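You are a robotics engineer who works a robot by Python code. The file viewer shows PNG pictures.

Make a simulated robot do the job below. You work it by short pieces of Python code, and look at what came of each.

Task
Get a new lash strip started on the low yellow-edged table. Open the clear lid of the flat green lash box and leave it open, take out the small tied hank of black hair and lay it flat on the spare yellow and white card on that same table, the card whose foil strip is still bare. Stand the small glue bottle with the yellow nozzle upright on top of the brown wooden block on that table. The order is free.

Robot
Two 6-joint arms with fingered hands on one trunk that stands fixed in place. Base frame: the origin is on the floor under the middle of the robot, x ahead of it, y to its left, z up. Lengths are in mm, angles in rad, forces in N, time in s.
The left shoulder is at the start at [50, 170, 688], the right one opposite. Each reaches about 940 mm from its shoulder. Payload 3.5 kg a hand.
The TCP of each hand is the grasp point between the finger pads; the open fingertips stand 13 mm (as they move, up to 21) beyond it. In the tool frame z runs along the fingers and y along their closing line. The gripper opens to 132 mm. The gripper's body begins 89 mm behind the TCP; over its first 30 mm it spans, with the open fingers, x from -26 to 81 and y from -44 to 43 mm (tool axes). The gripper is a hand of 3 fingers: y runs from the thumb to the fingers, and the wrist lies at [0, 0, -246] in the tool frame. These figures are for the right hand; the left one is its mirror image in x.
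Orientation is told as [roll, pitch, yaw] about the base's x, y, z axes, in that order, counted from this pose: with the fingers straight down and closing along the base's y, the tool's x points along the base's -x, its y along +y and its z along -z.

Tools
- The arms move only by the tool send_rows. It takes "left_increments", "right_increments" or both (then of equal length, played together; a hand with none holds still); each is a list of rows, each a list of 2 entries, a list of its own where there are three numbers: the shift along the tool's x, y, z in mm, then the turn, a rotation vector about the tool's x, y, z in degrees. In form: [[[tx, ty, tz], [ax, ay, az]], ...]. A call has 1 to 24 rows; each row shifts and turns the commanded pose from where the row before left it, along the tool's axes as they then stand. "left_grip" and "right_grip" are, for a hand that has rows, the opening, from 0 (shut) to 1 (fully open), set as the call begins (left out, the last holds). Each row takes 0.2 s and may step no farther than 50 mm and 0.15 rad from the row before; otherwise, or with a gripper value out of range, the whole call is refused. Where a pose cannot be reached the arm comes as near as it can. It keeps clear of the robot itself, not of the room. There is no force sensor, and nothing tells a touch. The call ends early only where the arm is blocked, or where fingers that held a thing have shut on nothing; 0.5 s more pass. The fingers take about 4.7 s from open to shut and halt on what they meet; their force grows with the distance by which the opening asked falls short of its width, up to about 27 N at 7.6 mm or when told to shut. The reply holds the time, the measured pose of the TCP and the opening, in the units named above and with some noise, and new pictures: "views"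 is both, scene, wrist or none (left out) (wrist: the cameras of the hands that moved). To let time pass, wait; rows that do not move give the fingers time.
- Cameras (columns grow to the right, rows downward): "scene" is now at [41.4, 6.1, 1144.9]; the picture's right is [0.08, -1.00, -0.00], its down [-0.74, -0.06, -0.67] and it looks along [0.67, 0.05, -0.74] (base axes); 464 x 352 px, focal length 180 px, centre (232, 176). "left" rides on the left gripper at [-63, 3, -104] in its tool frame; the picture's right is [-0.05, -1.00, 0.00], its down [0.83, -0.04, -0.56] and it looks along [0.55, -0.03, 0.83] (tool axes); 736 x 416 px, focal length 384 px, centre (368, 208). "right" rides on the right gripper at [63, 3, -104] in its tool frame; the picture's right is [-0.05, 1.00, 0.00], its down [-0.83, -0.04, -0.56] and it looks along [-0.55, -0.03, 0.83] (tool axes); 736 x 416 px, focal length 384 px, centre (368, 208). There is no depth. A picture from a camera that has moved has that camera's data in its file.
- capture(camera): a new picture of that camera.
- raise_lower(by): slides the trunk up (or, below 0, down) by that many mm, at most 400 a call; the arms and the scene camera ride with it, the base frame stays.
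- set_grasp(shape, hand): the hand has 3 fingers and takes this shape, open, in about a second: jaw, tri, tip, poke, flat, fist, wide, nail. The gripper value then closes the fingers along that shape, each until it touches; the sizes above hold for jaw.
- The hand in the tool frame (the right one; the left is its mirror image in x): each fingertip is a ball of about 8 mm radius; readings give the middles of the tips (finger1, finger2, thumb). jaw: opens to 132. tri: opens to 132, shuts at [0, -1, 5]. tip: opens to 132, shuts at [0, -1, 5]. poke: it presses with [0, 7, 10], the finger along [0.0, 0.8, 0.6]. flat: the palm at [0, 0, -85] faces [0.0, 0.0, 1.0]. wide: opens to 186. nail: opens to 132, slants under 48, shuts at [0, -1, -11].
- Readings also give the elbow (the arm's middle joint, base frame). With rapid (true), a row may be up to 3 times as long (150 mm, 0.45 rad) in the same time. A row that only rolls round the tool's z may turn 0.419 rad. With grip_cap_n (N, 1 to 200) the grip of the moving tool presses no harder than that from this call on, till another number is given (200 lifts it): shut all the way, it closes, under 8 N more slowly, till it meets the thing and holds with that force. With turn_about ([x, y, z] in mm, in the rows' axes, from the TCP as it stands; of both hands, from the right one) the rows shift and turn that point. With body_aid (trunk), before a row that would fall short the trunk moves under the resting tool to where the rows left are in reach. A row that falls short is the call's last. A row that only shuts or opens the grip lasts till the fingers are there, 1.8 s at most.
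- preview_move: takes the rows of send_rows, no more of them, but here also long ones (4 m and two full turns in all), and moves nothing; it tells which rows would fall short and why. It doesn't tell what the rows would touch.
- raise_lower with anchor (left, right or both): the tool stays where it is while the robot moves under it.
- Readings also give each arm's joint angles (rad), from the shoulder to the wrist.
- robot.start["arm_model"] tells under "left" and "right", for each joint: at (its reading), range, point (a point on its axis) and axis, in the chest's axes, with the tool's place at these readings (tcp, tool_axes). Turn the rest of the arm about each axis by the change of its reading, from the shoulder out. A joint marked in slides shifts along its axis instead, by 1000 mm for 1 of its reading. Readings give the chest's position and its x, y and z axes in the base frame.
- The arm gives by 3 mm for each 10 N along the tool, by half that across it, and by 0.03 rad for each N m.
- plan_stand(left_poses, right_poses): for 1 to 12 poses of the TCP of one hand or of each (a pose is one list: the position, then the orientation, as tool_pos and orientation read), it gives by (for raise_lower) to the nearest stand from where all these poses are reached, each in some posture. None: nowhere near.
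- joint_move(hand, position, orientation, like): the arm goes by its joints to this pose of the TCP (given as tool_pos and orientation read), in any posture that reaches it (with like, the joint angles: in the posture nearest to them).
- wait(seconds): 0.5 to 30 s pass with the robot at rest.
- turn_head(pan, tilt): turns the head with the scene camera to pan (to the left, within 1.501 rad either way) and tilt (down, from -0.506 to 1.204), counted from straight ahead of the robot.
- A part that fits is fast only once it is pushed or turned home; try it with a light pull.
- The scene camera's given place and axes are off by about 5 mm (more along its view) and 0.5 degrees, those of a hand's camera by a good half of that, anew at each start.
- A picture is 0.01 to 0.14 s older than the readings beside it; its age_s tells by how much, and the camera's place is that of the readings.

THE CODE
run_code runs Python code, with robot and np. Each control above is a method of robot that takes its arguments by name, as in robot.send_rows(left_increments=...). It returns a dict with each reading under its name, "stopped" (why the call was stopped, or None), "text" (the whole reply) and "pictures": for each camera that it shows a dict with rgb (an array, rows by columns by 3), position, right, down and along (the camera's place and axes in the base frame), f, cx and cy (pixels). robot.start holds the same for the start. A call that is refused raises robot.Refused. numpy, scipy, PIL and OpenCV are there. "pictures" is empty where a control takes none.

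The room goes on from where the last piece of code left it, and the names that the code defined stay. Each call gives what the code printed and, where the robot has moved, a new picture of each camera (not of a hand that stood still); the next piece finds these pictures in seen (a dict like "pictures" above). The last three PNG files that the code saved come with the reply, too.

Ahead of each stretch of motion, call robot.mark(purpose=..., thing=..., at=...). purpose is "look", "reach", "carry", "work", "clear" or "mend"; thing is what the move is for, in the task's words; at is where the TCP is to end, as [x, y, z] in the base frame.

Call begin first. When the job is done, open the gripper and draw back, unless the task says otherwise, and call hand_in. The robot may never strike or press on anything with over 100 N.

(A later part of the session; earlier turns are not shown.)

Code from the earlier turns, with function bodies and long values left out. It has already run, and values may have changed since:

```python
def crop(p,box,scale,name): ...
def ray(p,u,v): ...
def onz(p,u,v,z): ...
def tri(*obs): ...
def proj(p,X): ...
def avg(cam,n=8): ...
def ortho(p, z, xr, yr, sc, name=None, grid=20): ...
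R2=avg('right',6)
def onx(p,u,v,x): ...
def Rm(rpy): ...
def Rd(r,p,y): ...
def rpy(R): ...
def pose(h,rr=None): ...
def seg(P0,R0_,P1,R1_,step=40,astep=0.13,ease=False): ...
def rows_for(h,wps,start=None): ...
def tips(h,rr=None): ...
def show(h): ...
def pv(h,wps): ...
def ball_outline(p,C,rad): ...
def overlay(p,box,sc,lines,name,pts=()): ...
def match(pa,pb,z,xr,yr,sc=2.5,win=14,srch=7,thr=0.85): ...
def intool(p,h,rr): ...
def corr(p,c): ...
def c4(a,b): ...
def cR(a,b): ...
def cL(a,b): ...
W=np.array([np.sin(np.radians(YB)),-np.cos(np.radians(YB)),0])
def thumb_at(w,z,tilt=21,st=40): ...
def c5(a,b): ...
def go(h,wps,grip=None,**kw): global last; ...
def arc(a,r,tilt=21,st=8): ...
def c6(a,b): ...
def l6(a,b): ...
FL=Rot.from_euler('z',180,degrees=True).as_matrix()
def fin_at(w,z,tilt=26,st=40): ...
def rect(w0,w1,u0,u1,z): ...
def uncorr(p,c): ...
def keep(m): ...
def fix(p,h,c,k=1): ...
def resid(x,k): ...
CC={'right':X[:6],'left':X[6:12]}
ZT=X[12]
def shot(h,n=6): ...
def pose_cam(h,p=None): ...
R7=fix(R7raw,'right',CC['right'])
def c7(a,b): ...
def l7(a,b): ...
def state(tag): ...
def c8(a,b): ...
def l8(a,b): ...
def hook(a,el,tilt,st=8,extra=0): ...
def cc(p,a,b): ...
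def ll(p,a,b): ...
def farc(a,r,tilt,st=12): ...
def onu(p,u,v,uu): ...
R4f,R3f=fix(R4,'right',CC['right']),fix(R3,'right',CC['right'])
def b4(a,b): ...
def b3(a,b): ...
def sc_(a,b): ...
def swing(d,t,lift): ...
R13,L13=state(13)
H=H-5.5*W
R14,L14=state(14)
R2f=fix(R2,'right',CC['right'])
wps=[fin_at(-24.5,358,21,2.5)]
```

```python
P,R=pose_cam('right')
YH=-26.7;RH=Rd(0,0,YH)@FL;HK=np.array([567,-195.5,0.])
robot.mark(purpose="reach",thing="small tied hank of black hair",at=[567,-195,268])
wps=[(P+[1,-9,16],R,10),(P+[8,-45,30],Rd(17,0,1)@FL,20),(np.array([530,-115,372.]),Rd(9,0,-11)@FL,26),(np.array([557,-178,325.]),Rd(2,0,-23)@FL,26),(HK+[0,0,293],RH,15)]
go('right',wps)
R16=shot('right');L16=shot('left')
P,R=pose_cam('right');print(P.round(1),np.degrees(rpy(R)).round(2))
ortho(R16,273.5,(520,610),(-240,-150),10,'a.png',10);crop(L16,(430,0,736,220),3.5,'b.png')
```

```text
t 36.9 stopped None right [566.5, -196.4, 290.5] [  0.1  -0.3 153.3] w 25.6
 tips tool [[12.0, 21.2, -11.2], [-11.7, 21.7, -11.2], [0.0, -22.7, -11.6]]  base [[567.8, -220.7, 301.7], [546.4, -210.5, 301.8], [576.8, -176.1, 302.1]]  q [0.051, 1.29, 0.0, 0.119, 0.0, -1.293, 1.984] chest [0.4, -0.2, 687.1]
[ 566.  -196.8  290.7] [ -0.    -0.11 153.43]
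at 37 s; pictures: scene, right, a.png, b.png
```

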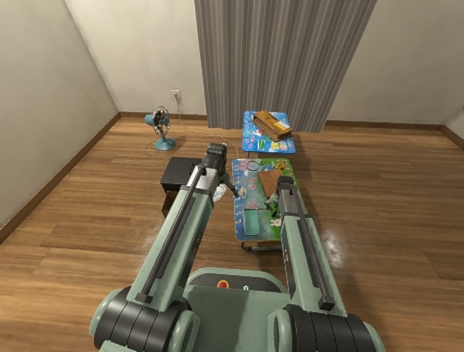

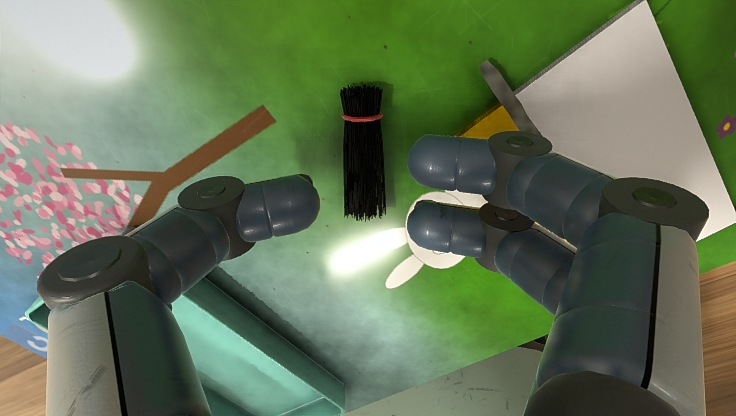

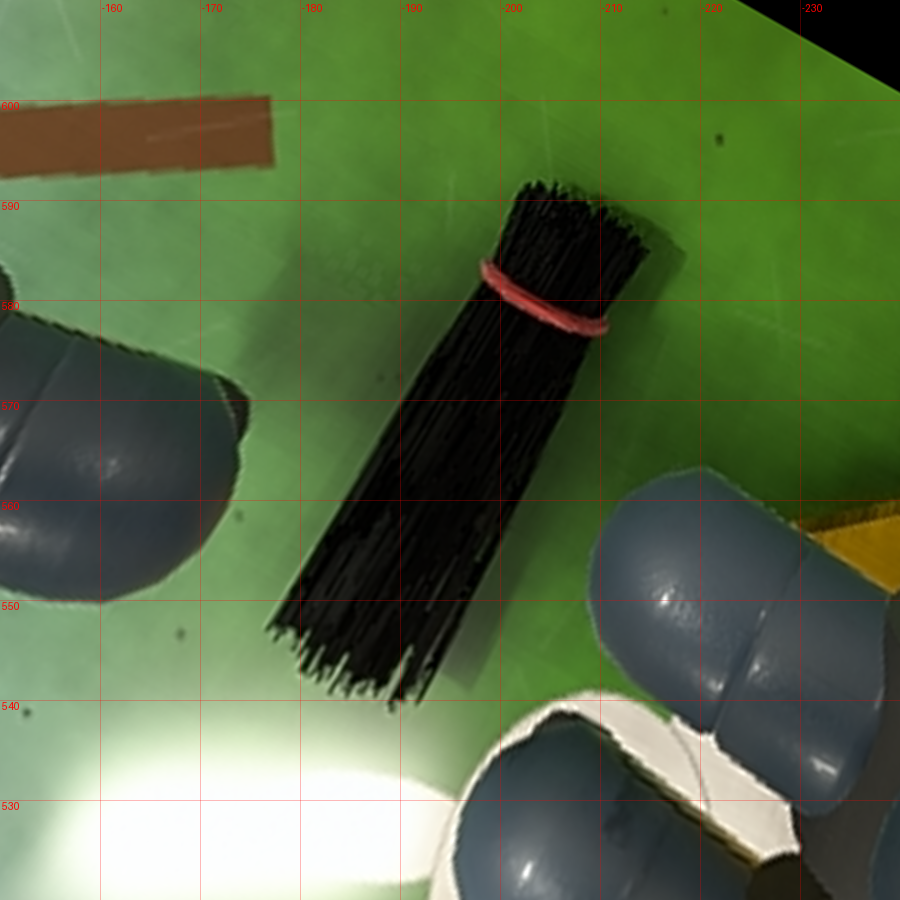

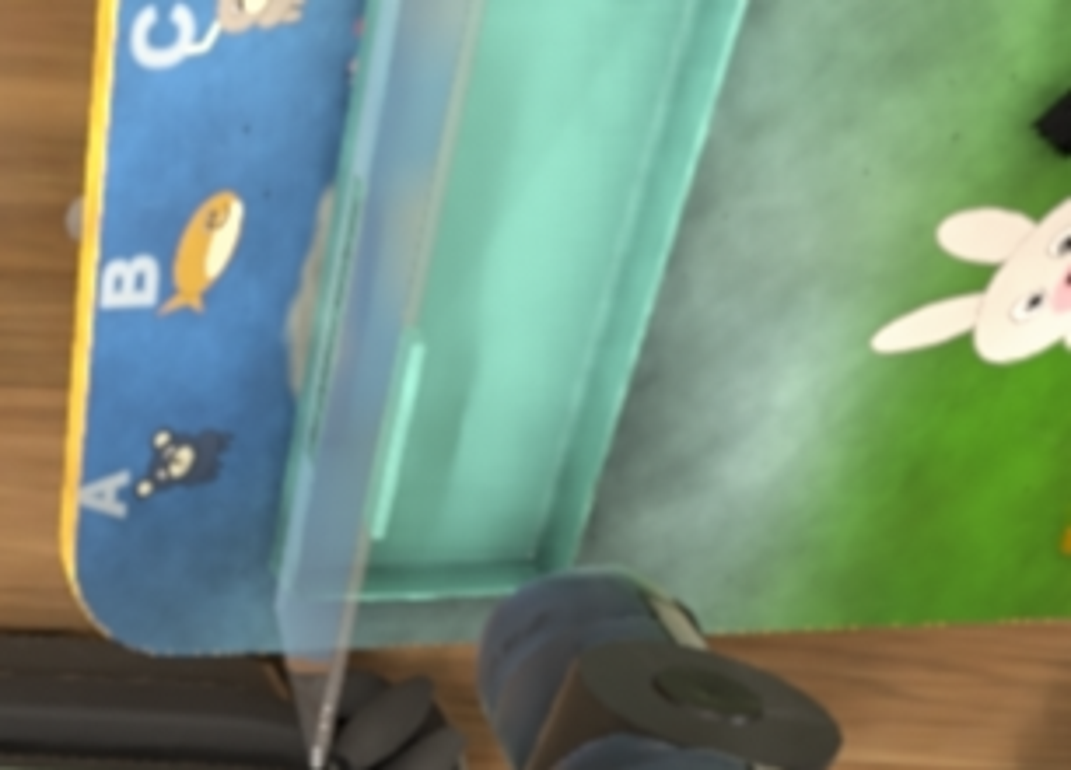

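```python
HK=np.array([566.3,-196.8,0.])
go('right',[(HK+[0,0,273],RH,9),(HK+[0,0,267.3],RH,3)])
R17=shot('right')
P,R=pose_cam('right');print(P.round(1),np.degrees(rpy(R)).round(2))
crop(R17,(180,70,560,300),3.2,'a.png');crop(R16,(180,70,560,300),3.2,'b.png')
```

```text
t 38.1 stopped None right [566.6, -195.6, 268.1] [  0.1  -0.1 153. ] w 25.6
 tips tool [[12.0, 21.2, -11.2], [-11.7, 21.7, -11.2], [0.0, -22.7, -11.6]]  base [[567.7, -219.9, 279.3], [546.3, -209.6, 279.3], [576.9, -175.4, 279.7]]  q [0.051, 1.248, 0.0, 0.127, 0.0, -1.253, 1.993] chest [0.4, -0.2, 687.1]
[ 565.9 -197.1  266.6] [ -0.1   -0.19 152.99]
at 38 s; pictures: scene, right, a.png, b.png
```

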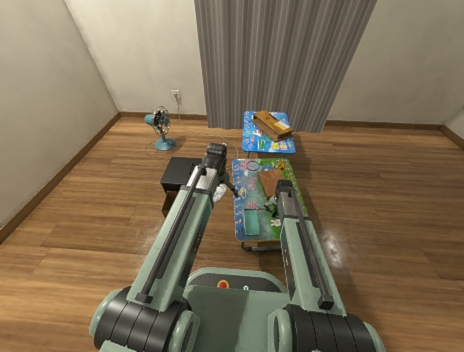

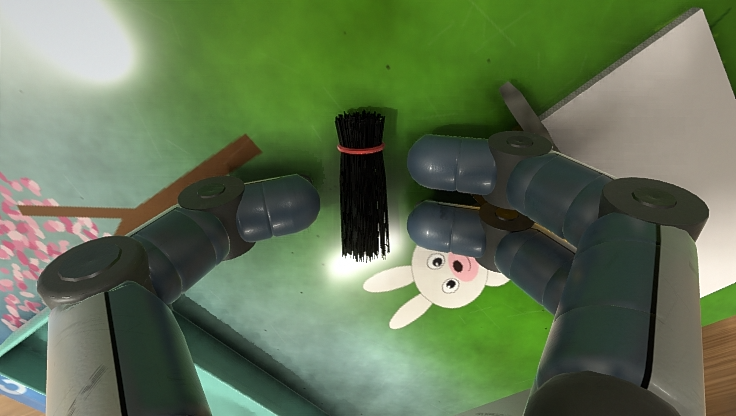

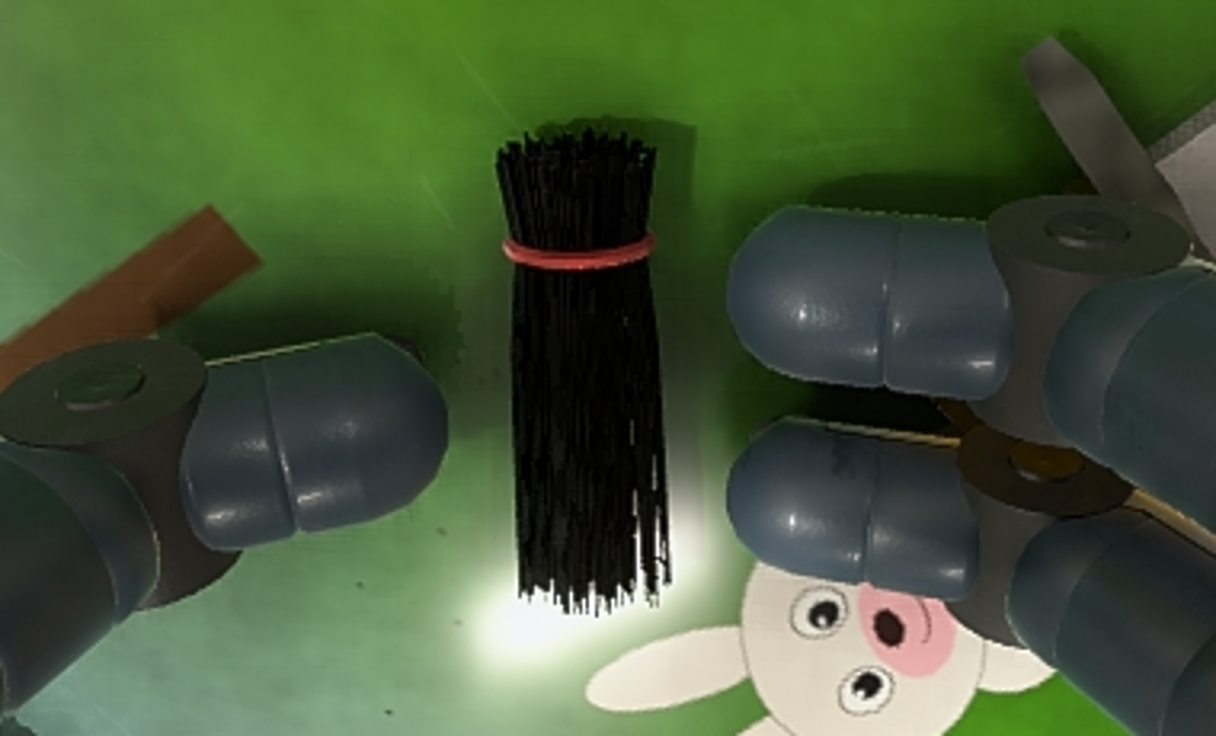

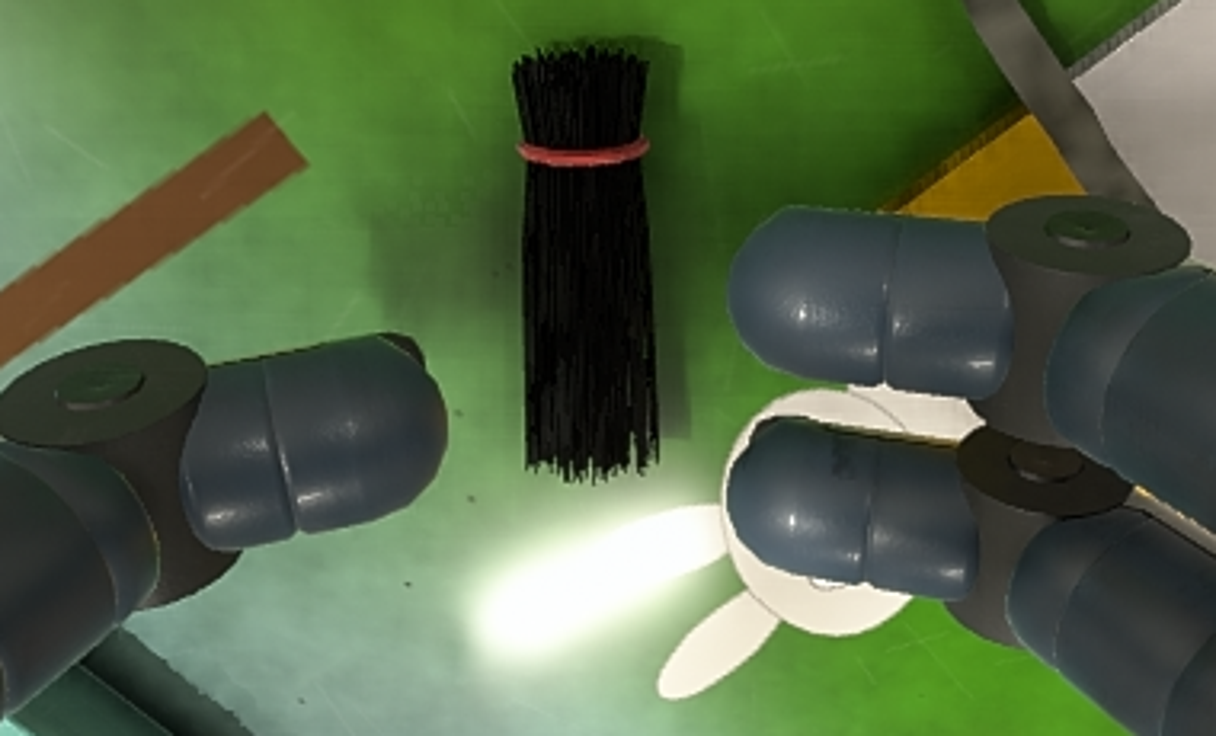

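```python
last=robot.send_rows(right_increments=[[[0,0,0.9],[0,0,0]]]+[[[0,0,0],[0,0,0]]]*5,right_grip=0,grip_cap_n=5);show('right')
R18=shot('right');crop(R18,(180,70,560,300),3.2,'a.png')
Pg,Rg=pose_cam('right');print(Pg.round(1))
```

```text
t 40.3 stopped None right [566.4, -195.5, 268.1] [  0.1  -0.1 153. ] w 9.7
 tips tool [[12.8, 12.3, -11.1], [-11.9, 11.9, -11.0], [-0.1, -15.9, -11.7]]  base [[572.2, -212.3, 279.2], [550.4, -200.7, 279.1], [573.6, -181.3, 279.8]]  q [0.051, 1.248, 0.0, 0.126, 0.0, -1.251, 1.993] chest [0.4, -0.2, 687.1]
[ 565.7 -197.1  266.6]
at 40 s; pictures: scene, right, a.png
```

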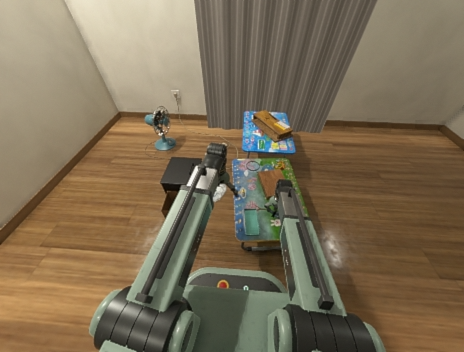

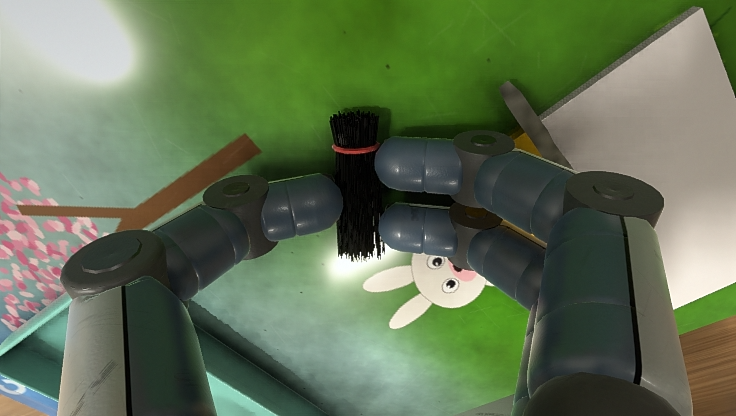

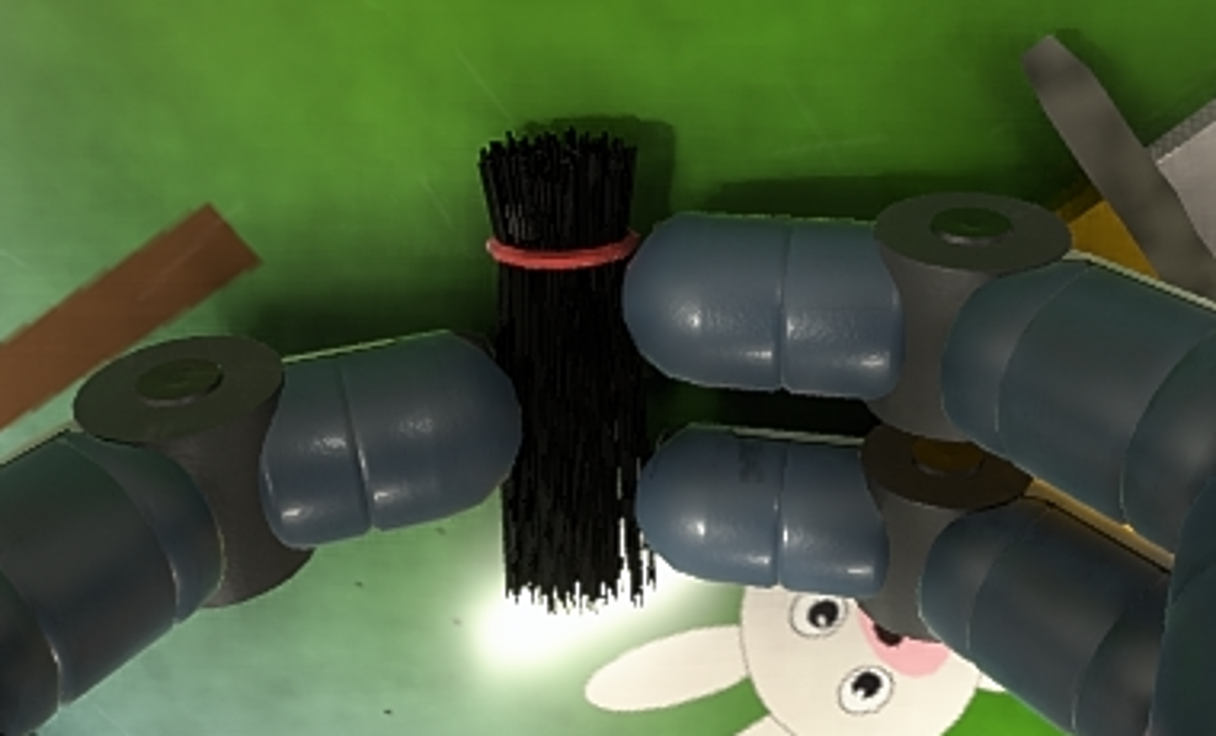

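```python
robot.mark(purpose="carry",thing="small tied hank of black hair",at=[511,-277,271])
last=robot.send_rows(right_increments=[[[0,0,-8],[0,0,0]]]*3);show('right')
R19=shot('right');crop(R19,(180,70,560,300),3.2,'a.png')
print(pose_cam('right')[0].round(1))
crop(R17,(640,0,736,70),10,'b.png')
for z in (269.4,271,272,273): print(z,onz(R17,701,9,z).round(1),onz(R16,647,0,z).round(1),onz(R2f,200+498/2,60+83/2,z).round(1),onz(R13,670,213,z).round(1),onz(R2f,200+658/2,60+44/2,z).round(1))
```

```text
t 41.4 stopped None right [565.2, -196.5, 290.6] [  0.1  -0.1 153. ] w 9.6
 tips tool [[12.8, 12.3, -11.1], [-11.9, 11.9, -11.0], [0.5, -15.2, -11.9]]  base [[571.0, -213.3, 301.7], [549.2, -201.7, 301.6], [572.6, -183.2, 302.5]]  q [0.051, 1.288, 0.0, 0.119, 0.0, -1.292, 1.991] chest [0.4, -0.2, 687.1]
[ 565.3 -196.7  290.3]
269.4 [ 568.  -296.2  269.4] [ 568.  -296.9  269.4] [ 570.9 -293.2  269.4] [ 446.7 -250.3  269.4] [ 556.8 -221.9  269.4]
271 [ 568.8 -295.3  271. ] [ 568.6 -296.1  271. ] [ 570.4 -293.5  271. ] [ 447.7 -248.7  271. ] [ 556.3 -222.5  271. ]
272 [ 569.3 -294.7  272. ] [ 569.  -295.6  272. ] [ 570.  -293.7  272. ] [ 448.4 -247.6  272. ] [ 556.  -222.9  272. ]
273 [ 569.7 -294.1  273. ] [ 569.4 -295.   273. ] [ 569.7 -293.9  273. ] [ 449.  -246.6  273. ] [ 555.7 -223.3  273. ]
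at 41 s; pictures: scene, right, a.png, b.png
```

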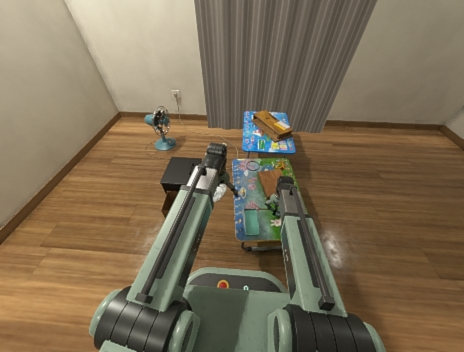

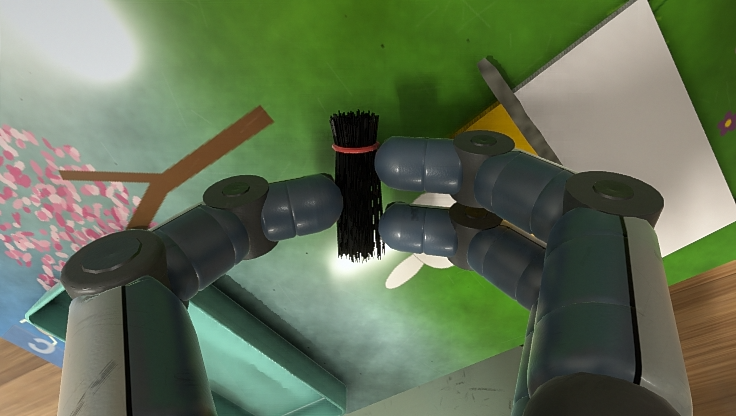

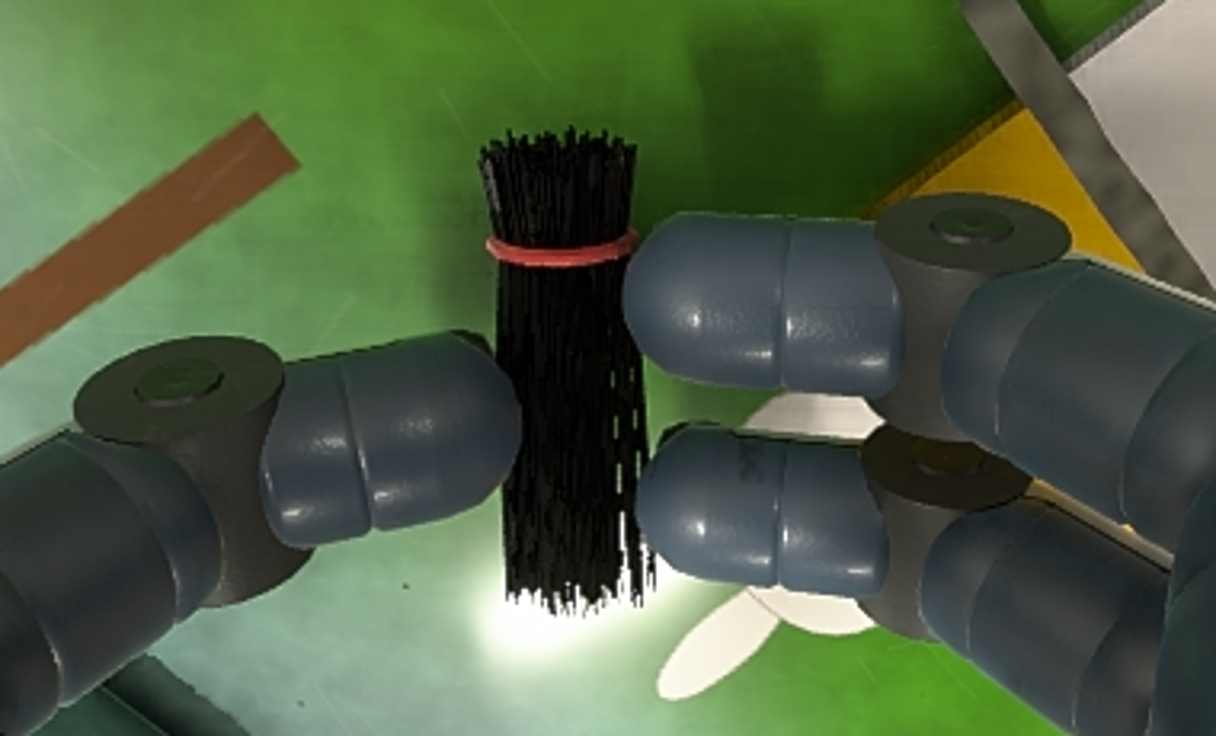

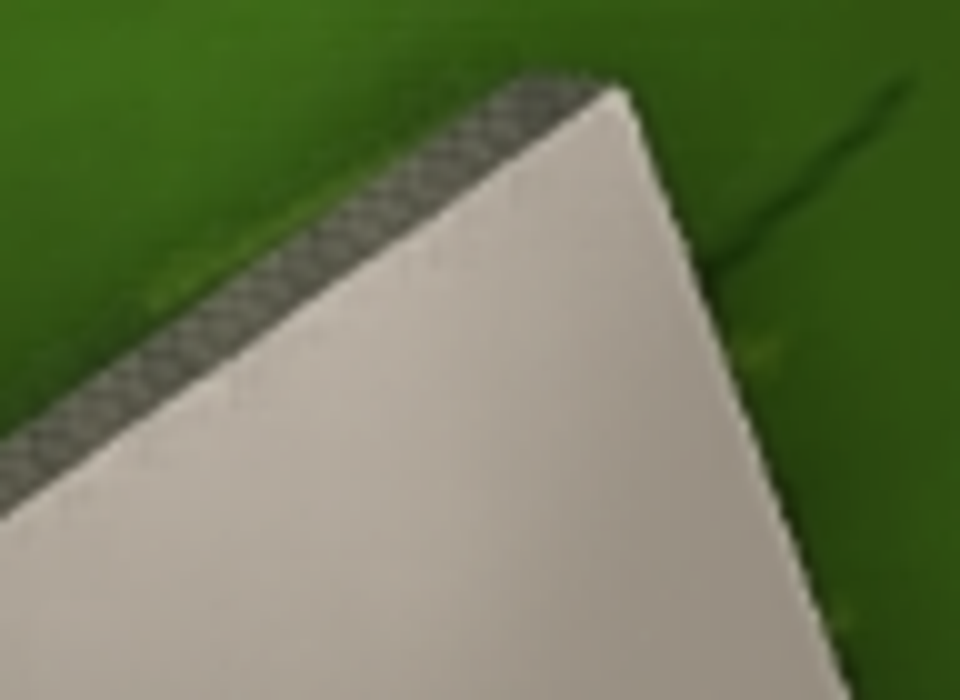

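```python
RC=Rd(0,0,12)@FL;CK=np.array([510.8,-277.6,0])
go('right',[(np.array([557,-209,296.]),Rd(0,0,-21)@FL,16),(np.array([517,-268,291.]),Rd(0,0,9)@FL,18),(CK+[0,0,280],RC,9),(CK+[0,0,274.5],RC,3)])
P,R=pose_cam('right');print(P.round(1),np.degrees(rpy(R)).round(2))
dz=np.mean([P[2]-266.6,last['right_tool_pos'][2]-268.1])-3.8;print('dz',dz)
last=robot.send_rows(right_increments=[[[0,0,float(dz/2)],[0,0,0]]]*2);show('right');print(pose_cam('right')[0].round(1))
R20=shot('right');crop(R20,(180,70,560,300),3.2,'a.png')
```

```text
t 43.6 stopped None right [511.3, -276.5, 276.3] [   0.6    0.1 -168.1] w 9.6
 tips tool [[12.8, 12.3, -11.1], [-11.9, 11.9, -11.0], [0.5, -15.2, -11.9]]  base [[526.3, -285.8, 287.5], [502.1, -290.5, 287.4], [508.6, -261.4, 288.0]]  q [0.223, 1.234, 0.0, 0.08, -0.009, -1.23, 1.141] chest [0.3, -0.2, 687.1]
[ 510.  -277.9  275.2] [   0.42    0.14 -168.12]
dz 4.605432440188321
t 44.4 stopped None right [512.9, -277.4, 271.0] [   0.6    0.1 -168.1] w 9.6
 tips tool [[12.8, 12.3, -11.1], [-11.9, 11.9, -11.0], [0.5, -15.2, -11.9]]  base [[527.9, -286.7, 282.2], [503.7, -291.4, 282.1], [510.2, -262.3, 282.7]]  q [0.225, 1.227, 0.0, 0.084, -0.009, -1.222, 1.141] chest [0.3, -0.2, 687.2]
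[ 512.  -278.5  270.5]
at 44 s; pictures: scene, right, a.png
```

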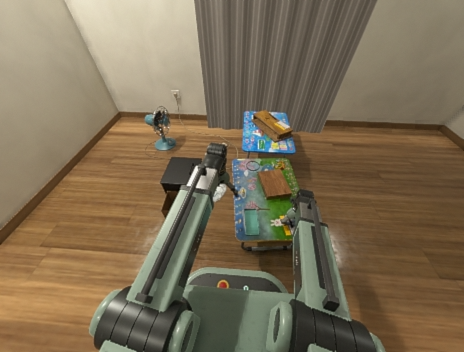

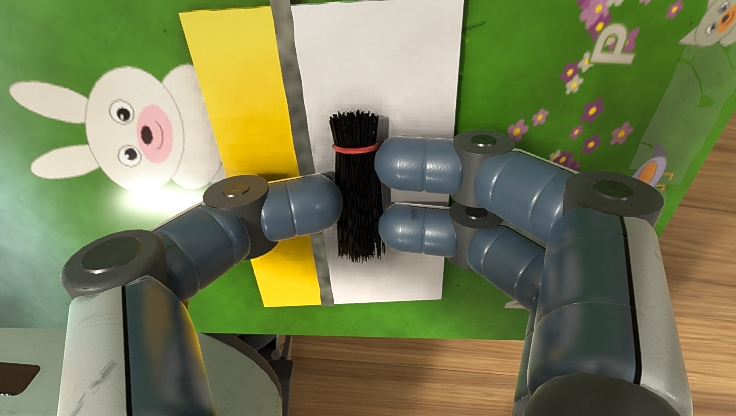

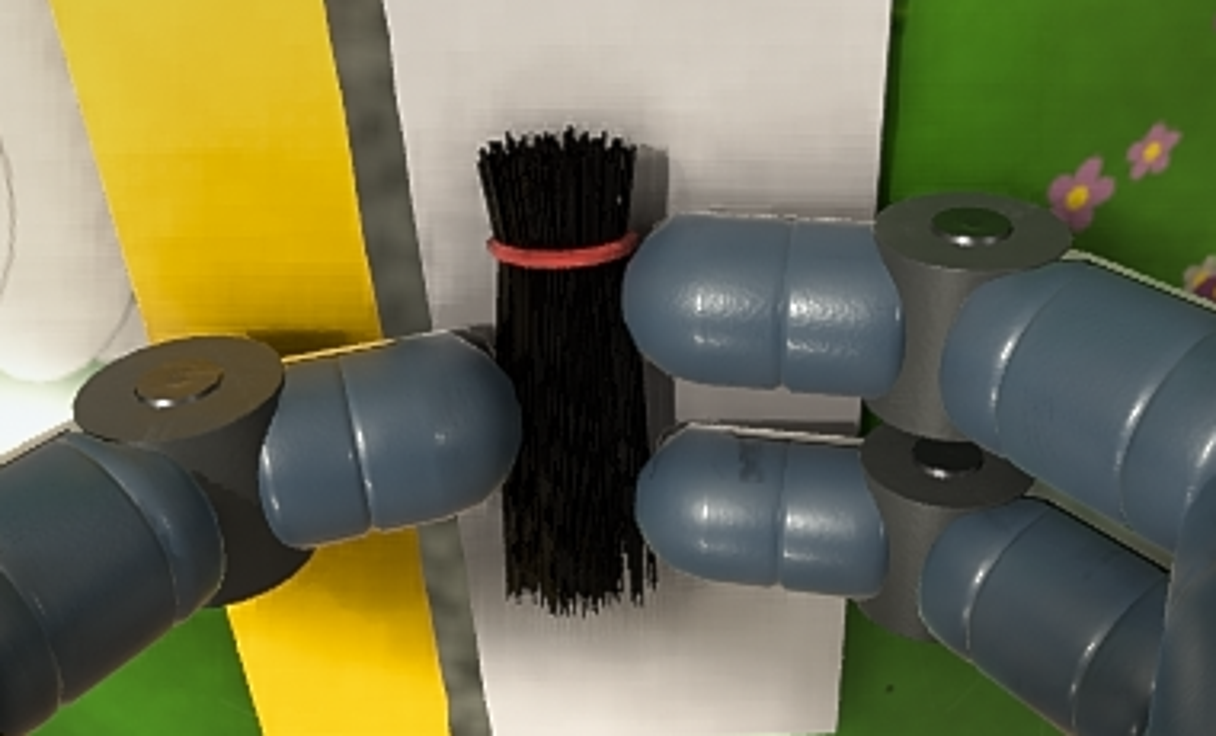

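```python
robot.mark(purpose="clear",thing="small tied hank of black hair",at=[512,-278,305])
Z=[[0,0,0],[0,0,0]]
last=robot.send_rows(right_increments=[Z]*4+[[[0,0,-d],[0,0,0]] for d in (5,12,18)],right_grip=22/132);show('right')
R21=shot('right');crop(R21,(150,0,560,300),3,'a.png')
def bottle(p,B,z0):
    prof=[(0,11.5),(42,11.5),(50,7.5),(62,7.5),(88,1.5)]
    return [[proj(p,[B[0]+r_*np.cos(t),B[1]+r_*np.sin(t),z0+h]) for t in np.linspace(0,6.2832,40)] for h,r_ in prof]
BT=np.array([681.,-20.])
overlay(R4f,(430,270,550,400),7,bottle(R4f,BT,ZT),'b.png');overlay(R3f,(656,150,736,250),9,bottle(R3f,BT,ZT),'c.png')
```

```text
t 47.2 stopped None right [511.5, -277.3, 305.2] [   0.6    0.1 -168.1] w 22.1
 tips tool [[11.8, 19.7, -10.4], [-11.9, 19.8, -11.7], [-0.3, -19.8, -12.7]]  base [[527.1, -294.0, 315.8], [503.9, -299.0, 317.1], [507.1, -257.9, 317.7]]  q [0.223, 1.293, 0.0, 0.072, -0.007, -1.288, 1.141] chest [0.3, -0.2, 687.1]
at 47 s; pictures: scene, right, a.png, b.png, c.png
```

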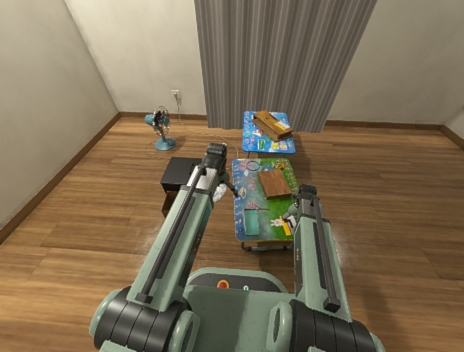

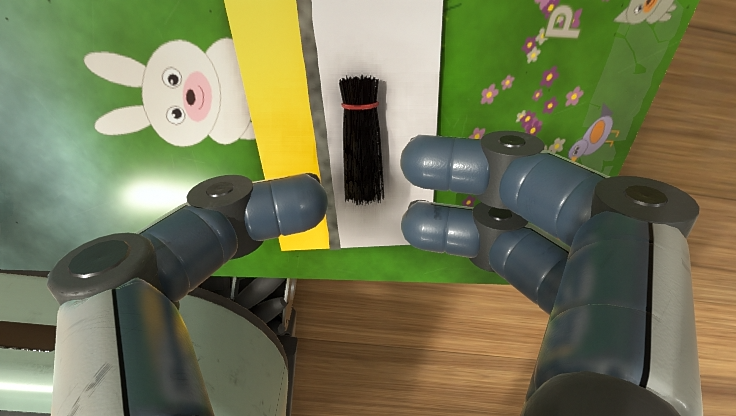

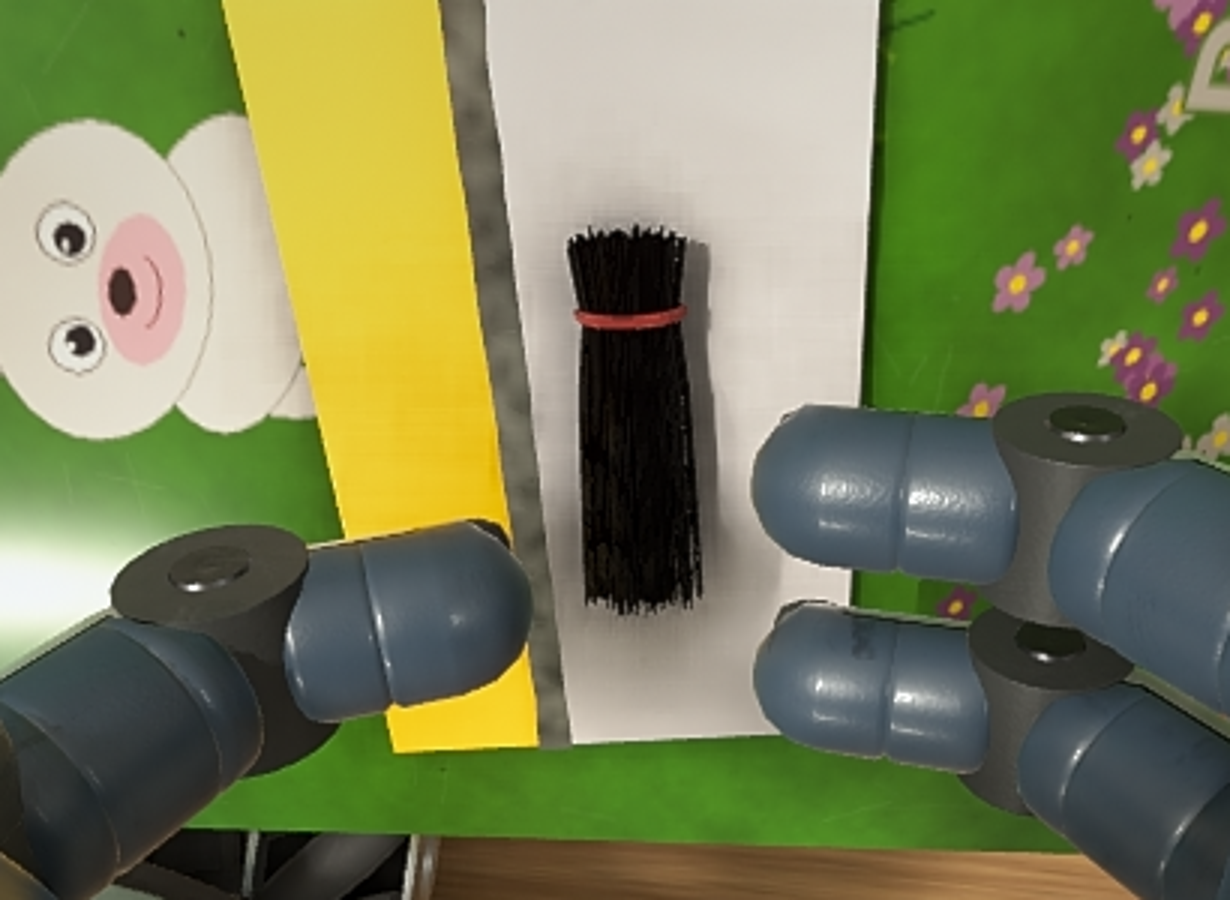

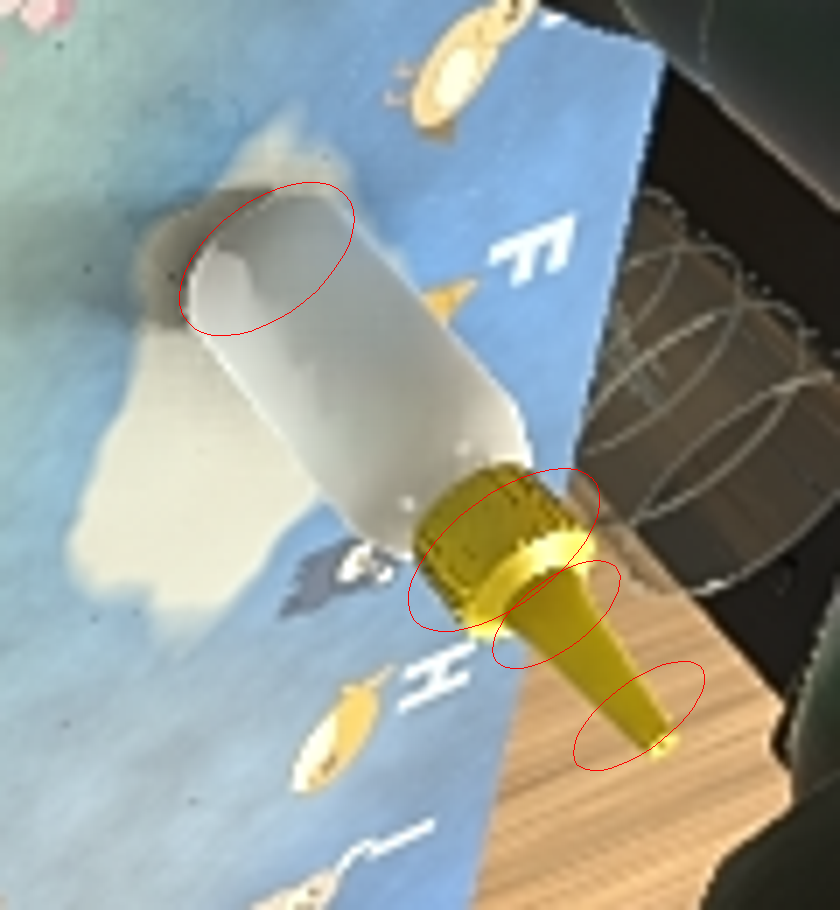

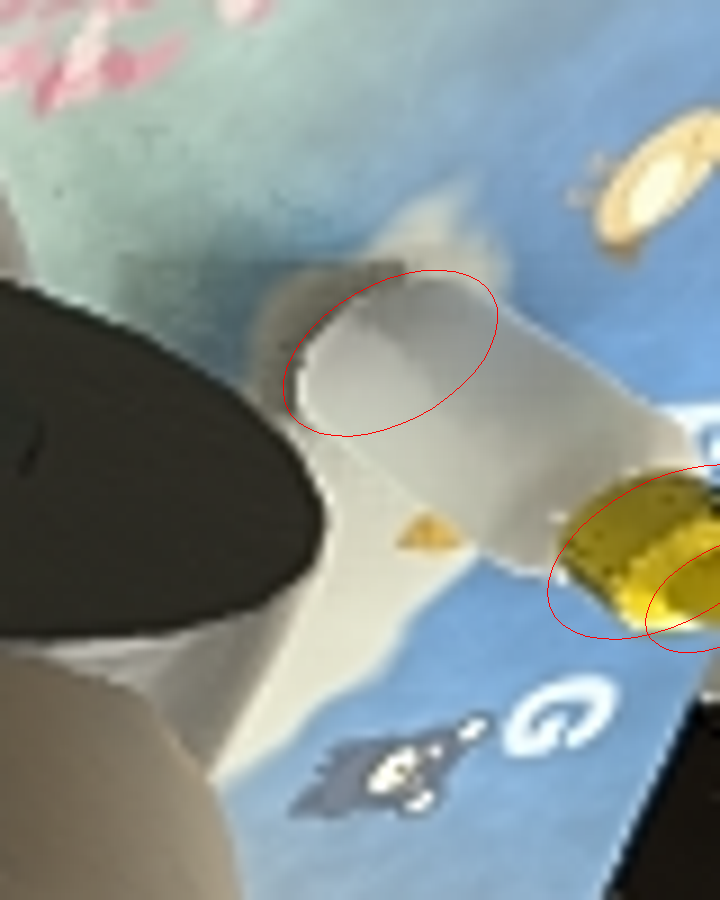

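```python
BT=np.array([681.3,-20.,0])
wps=[(np.array([528,-255,335.]),RC,22),(np.array([590,-165,365.]),RC,38),(np.array([662,-52,362.]),RC,38),(BT+[0,0,346],RC,22)]
print(robot.preview_move(right_increments=rows_for('right',wps+[(BT+[0,0,279],RC,80),(BT+[0,0,350],RC,80),(np.array([728,-210,350.]),RC,100),(np.array([728,-210,315.]),RC,100)],pose_cam('right')))['text'])
robot.mark(purpose="reach",thing="small glue bottle with the yellow nozzle",at=[681,-20,280])
go('right',wps,grip=44/132)
R22=shot('right');P,R=pose_cam('right');print(P.round(1),np.degrees(rpy(R)).round(2))
def bottle(p,B,z0):
    prof=[(0,11),(31,11),(36,7),(46,7),(65,1.5)]
    return [[proj(p,[B[0]+r_*np.cos(t),B[1]+r_*np.sin(t),z0+h]) for t in np.linspace(0,6.2832,40)] for h,r_ in prof]
overlay(R22,(230,20,510,270),4,bottle(R22,BT,ZT),'a.png')
```

```text
every row is in reach
right fingertips at the last pose, as now bent (base frame): [[743.0, -224.0, 325.0], [719.0, -229.0, 325.0], [723.0, -188.0, 326.0]]
t 49.9 stopped None right [680.3, -17.1, 344.4] [   0.     0.  -167.6] w 42.7
 tips tool [[11.9, 30.6, -10.7], [-12.4, 29.4, -10.1], [0.5, -31.1, -12.0]]  base [[698.5, -44.4, 355.1], [674.5, -48.5, 354.5], [674.1, 13.4, 356.4]]  q [-0.237, 1.422, 0.0, 0.234, 0.0, -1.422, 1.592] chest [0.5, -0.0, 687.1]
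[679.9 -17.5 345.9] [  -0.05    0.08 -167.57]
at 50 s; pictures: scene, right, a.png
```

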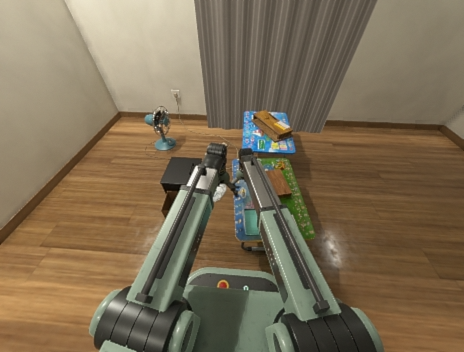

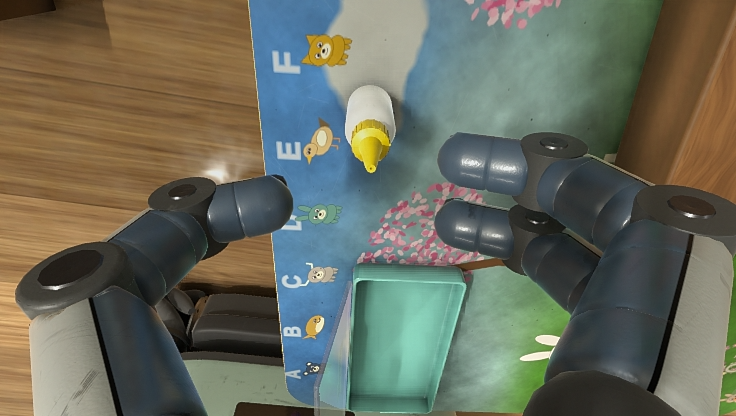

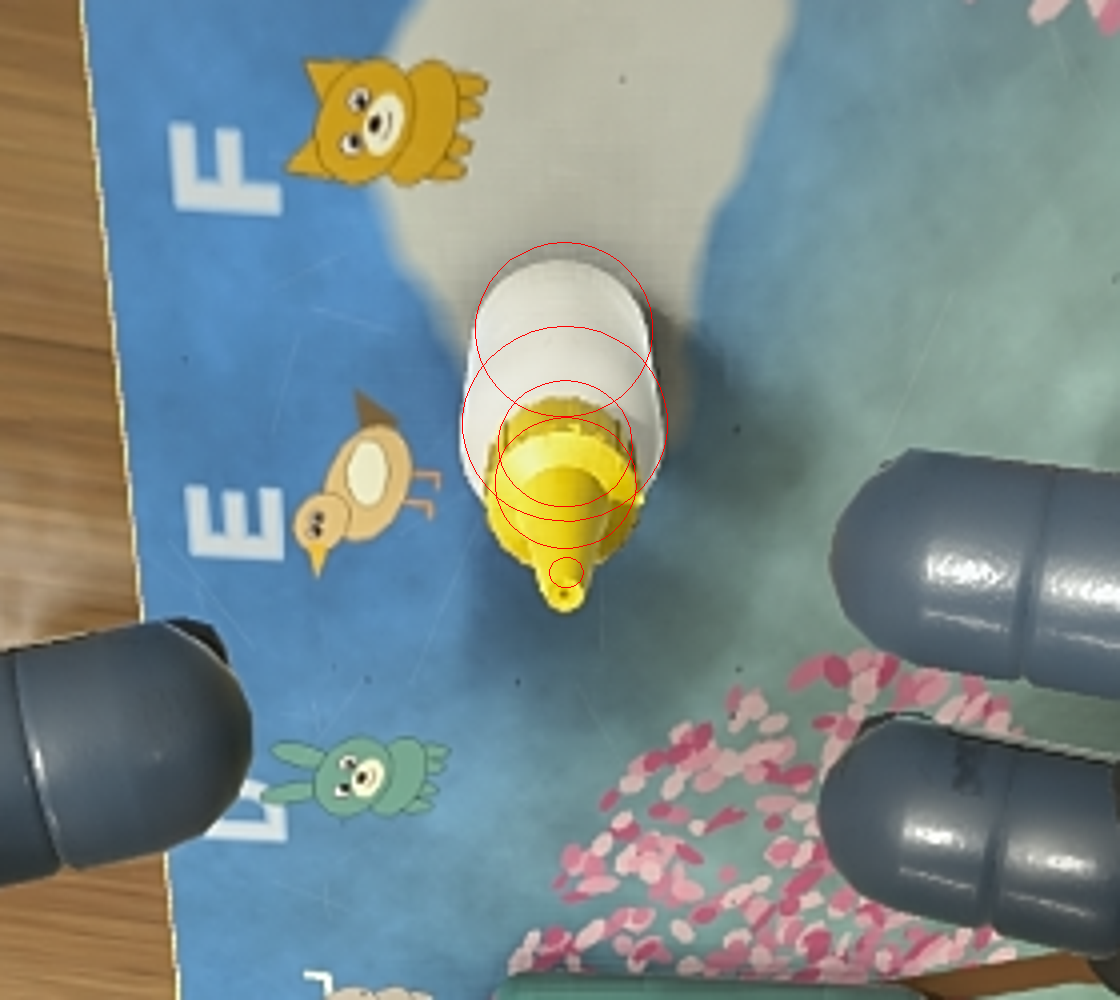

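```python
print(tri((R22,230+563/4,20+594/4),b4(660,745)))
BT=np.array([679.3,-20.2,0]);G=np.array([679.,-18.7,0])
go('right',[(G+[0,0,290],RC,15),(G+[0,0,279.5],RC,6)])
R23=shot('right');P,R=pose_cam('right');print(P.round(1),np.degrees(rpy(R)).round(2))
overlay(R23,(230,90,510,340),4,bottle(R23,BT,ZT)+[ball_outline(R23,P+R@np.array(c),r_) for c,r_ in zip(last['right_fingertips'],(8,8,8.7))],'a.png')
print('bottle in tool',R.T@(BT-P))
```

```text
(array([679.8, -20.4, 335. ]), array([0.5, 0.5]))
t 51.6 stopped None right [679.7, -18.1, 279.3] [   0.     0.2 -168. ] w 42.7
 tips tool [[11.9, 30.6, -10.7], [-12.4, 29.4, -10.1], [0.5, -31.1, -12.0]]  base [[697.6, -45.6, 290.0], [673.6, -49.4, 289.4], [673.7, 12.4, 291.3]]  q [-0.236, 1.326, 0.0, 0.246, 0.0, -1.325, 1.599] chest [0.5, -0.0, 687.1]
[679.5 -19.2 280.2] [  -0.13    0.06 -168.2 ]
bottle in tool [ -0.70928026   1.56434446 280.21976262]
at 52 s; pictures: scene, right, a.png
```

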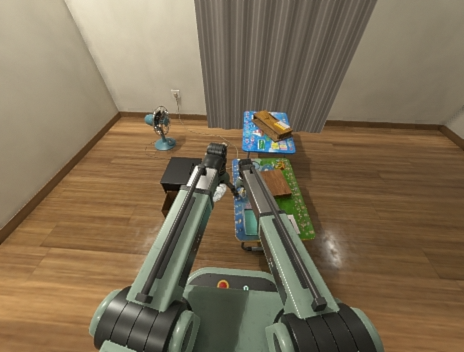

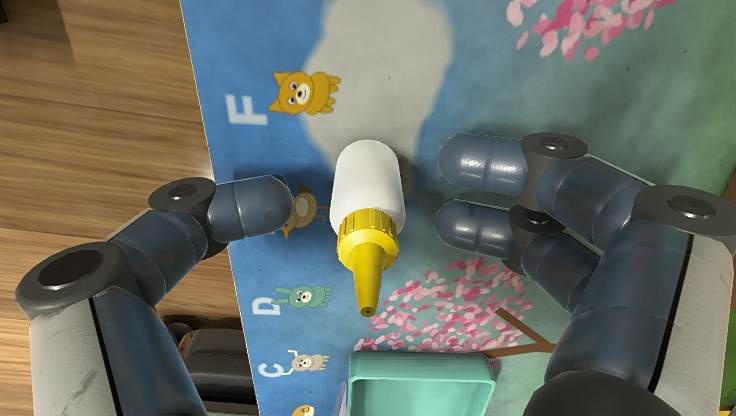

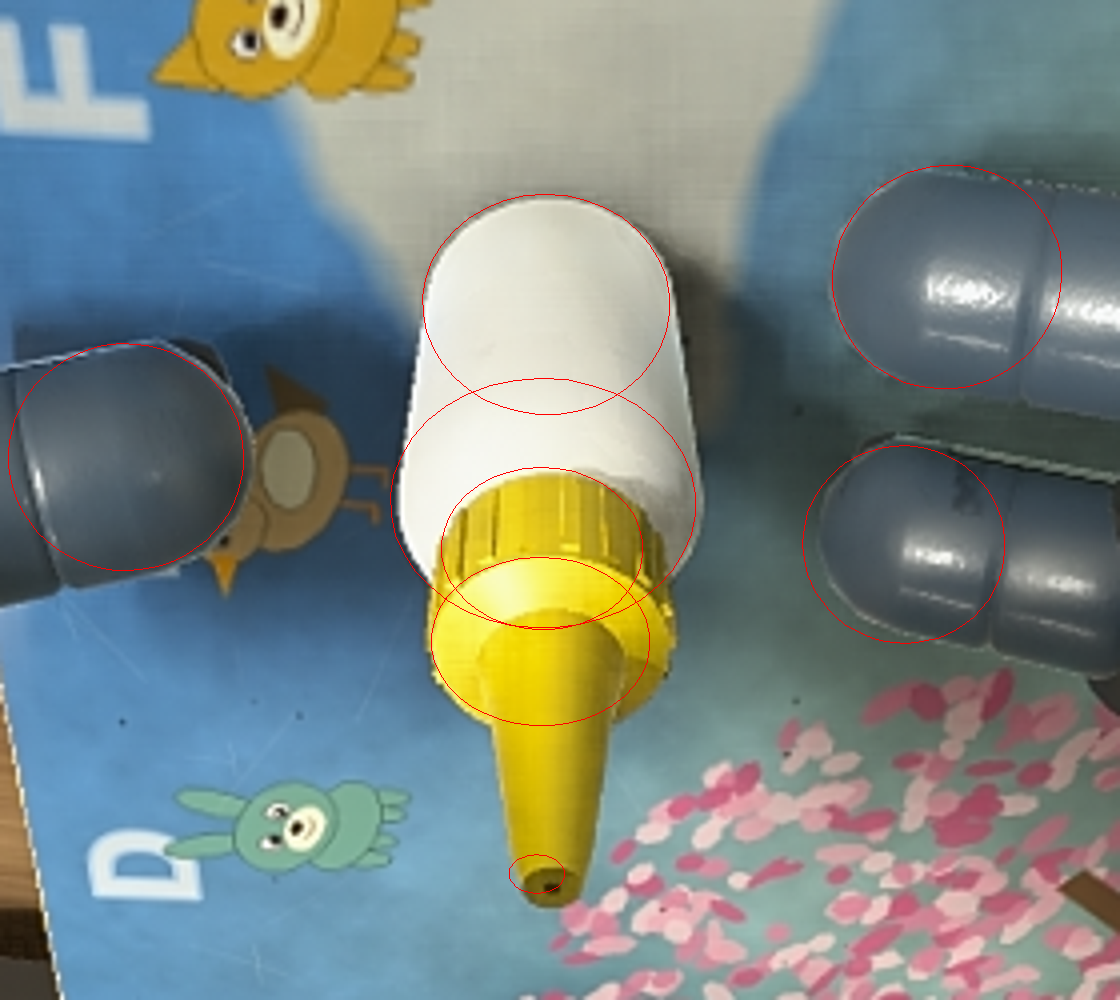

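```python
last=robot.send_rows(right_increments=[Z]*6,right_grip=0,grip_cap_n=5);show('right')
R24=shot('right');Pg,Rg=pose_cam('right');zg=last['right_tool_pos'][2];print(Pg.round(1))
overlay(R24,(230,90,510,340),4,bottle(R24,BT,ZT),'a.png')
def block(z): return [[658.2,-159,z],[692.9,-300.3,z],[886,-252,z],[851,-110.7,z],[658.2,-159,z]]
def poly(p,pts): 
    pts=np.array(pts,float);q=np.concatenate([np.linspace(a,b,30) for a,b in zip(pts[:-1],pts[1:])]);return [proj(p,x) for x in q if (x-p['position'])@p['along']>20]
overlay(R3f,(400,150,640,380),4,[poly(R3f,block(ZT)),poly(R3f,block(308))],'b.png')
overlay(R4f,(170,310,370,416),5,[poly(R4f,block(ZT)),poly(R4f,block(308))],'c.png')
```

```text
t 55.2 stopped None right [679.7, -18.1, 279.6] [   0.     0.2 -168. ] w 19.4
 tips tool [[12.1, 1.1, -9.7], [-11.6, 2.0, -10.0], [-0.2, -29.0, -11.3]]  base [[691.7, -16.7, 289.3], [668.7, -22.5, 289.6], [673.5, 10.2, 290.9]]  q [-0.236, 1.326, 0.0, 0.246, 0.0, -1.325, 1.599] chest [0.4, -0.0, 687.2]
[679.6 -19.1 280.5]
at 55 s; pictures: scene, right, a.png, b.png, c.png
```

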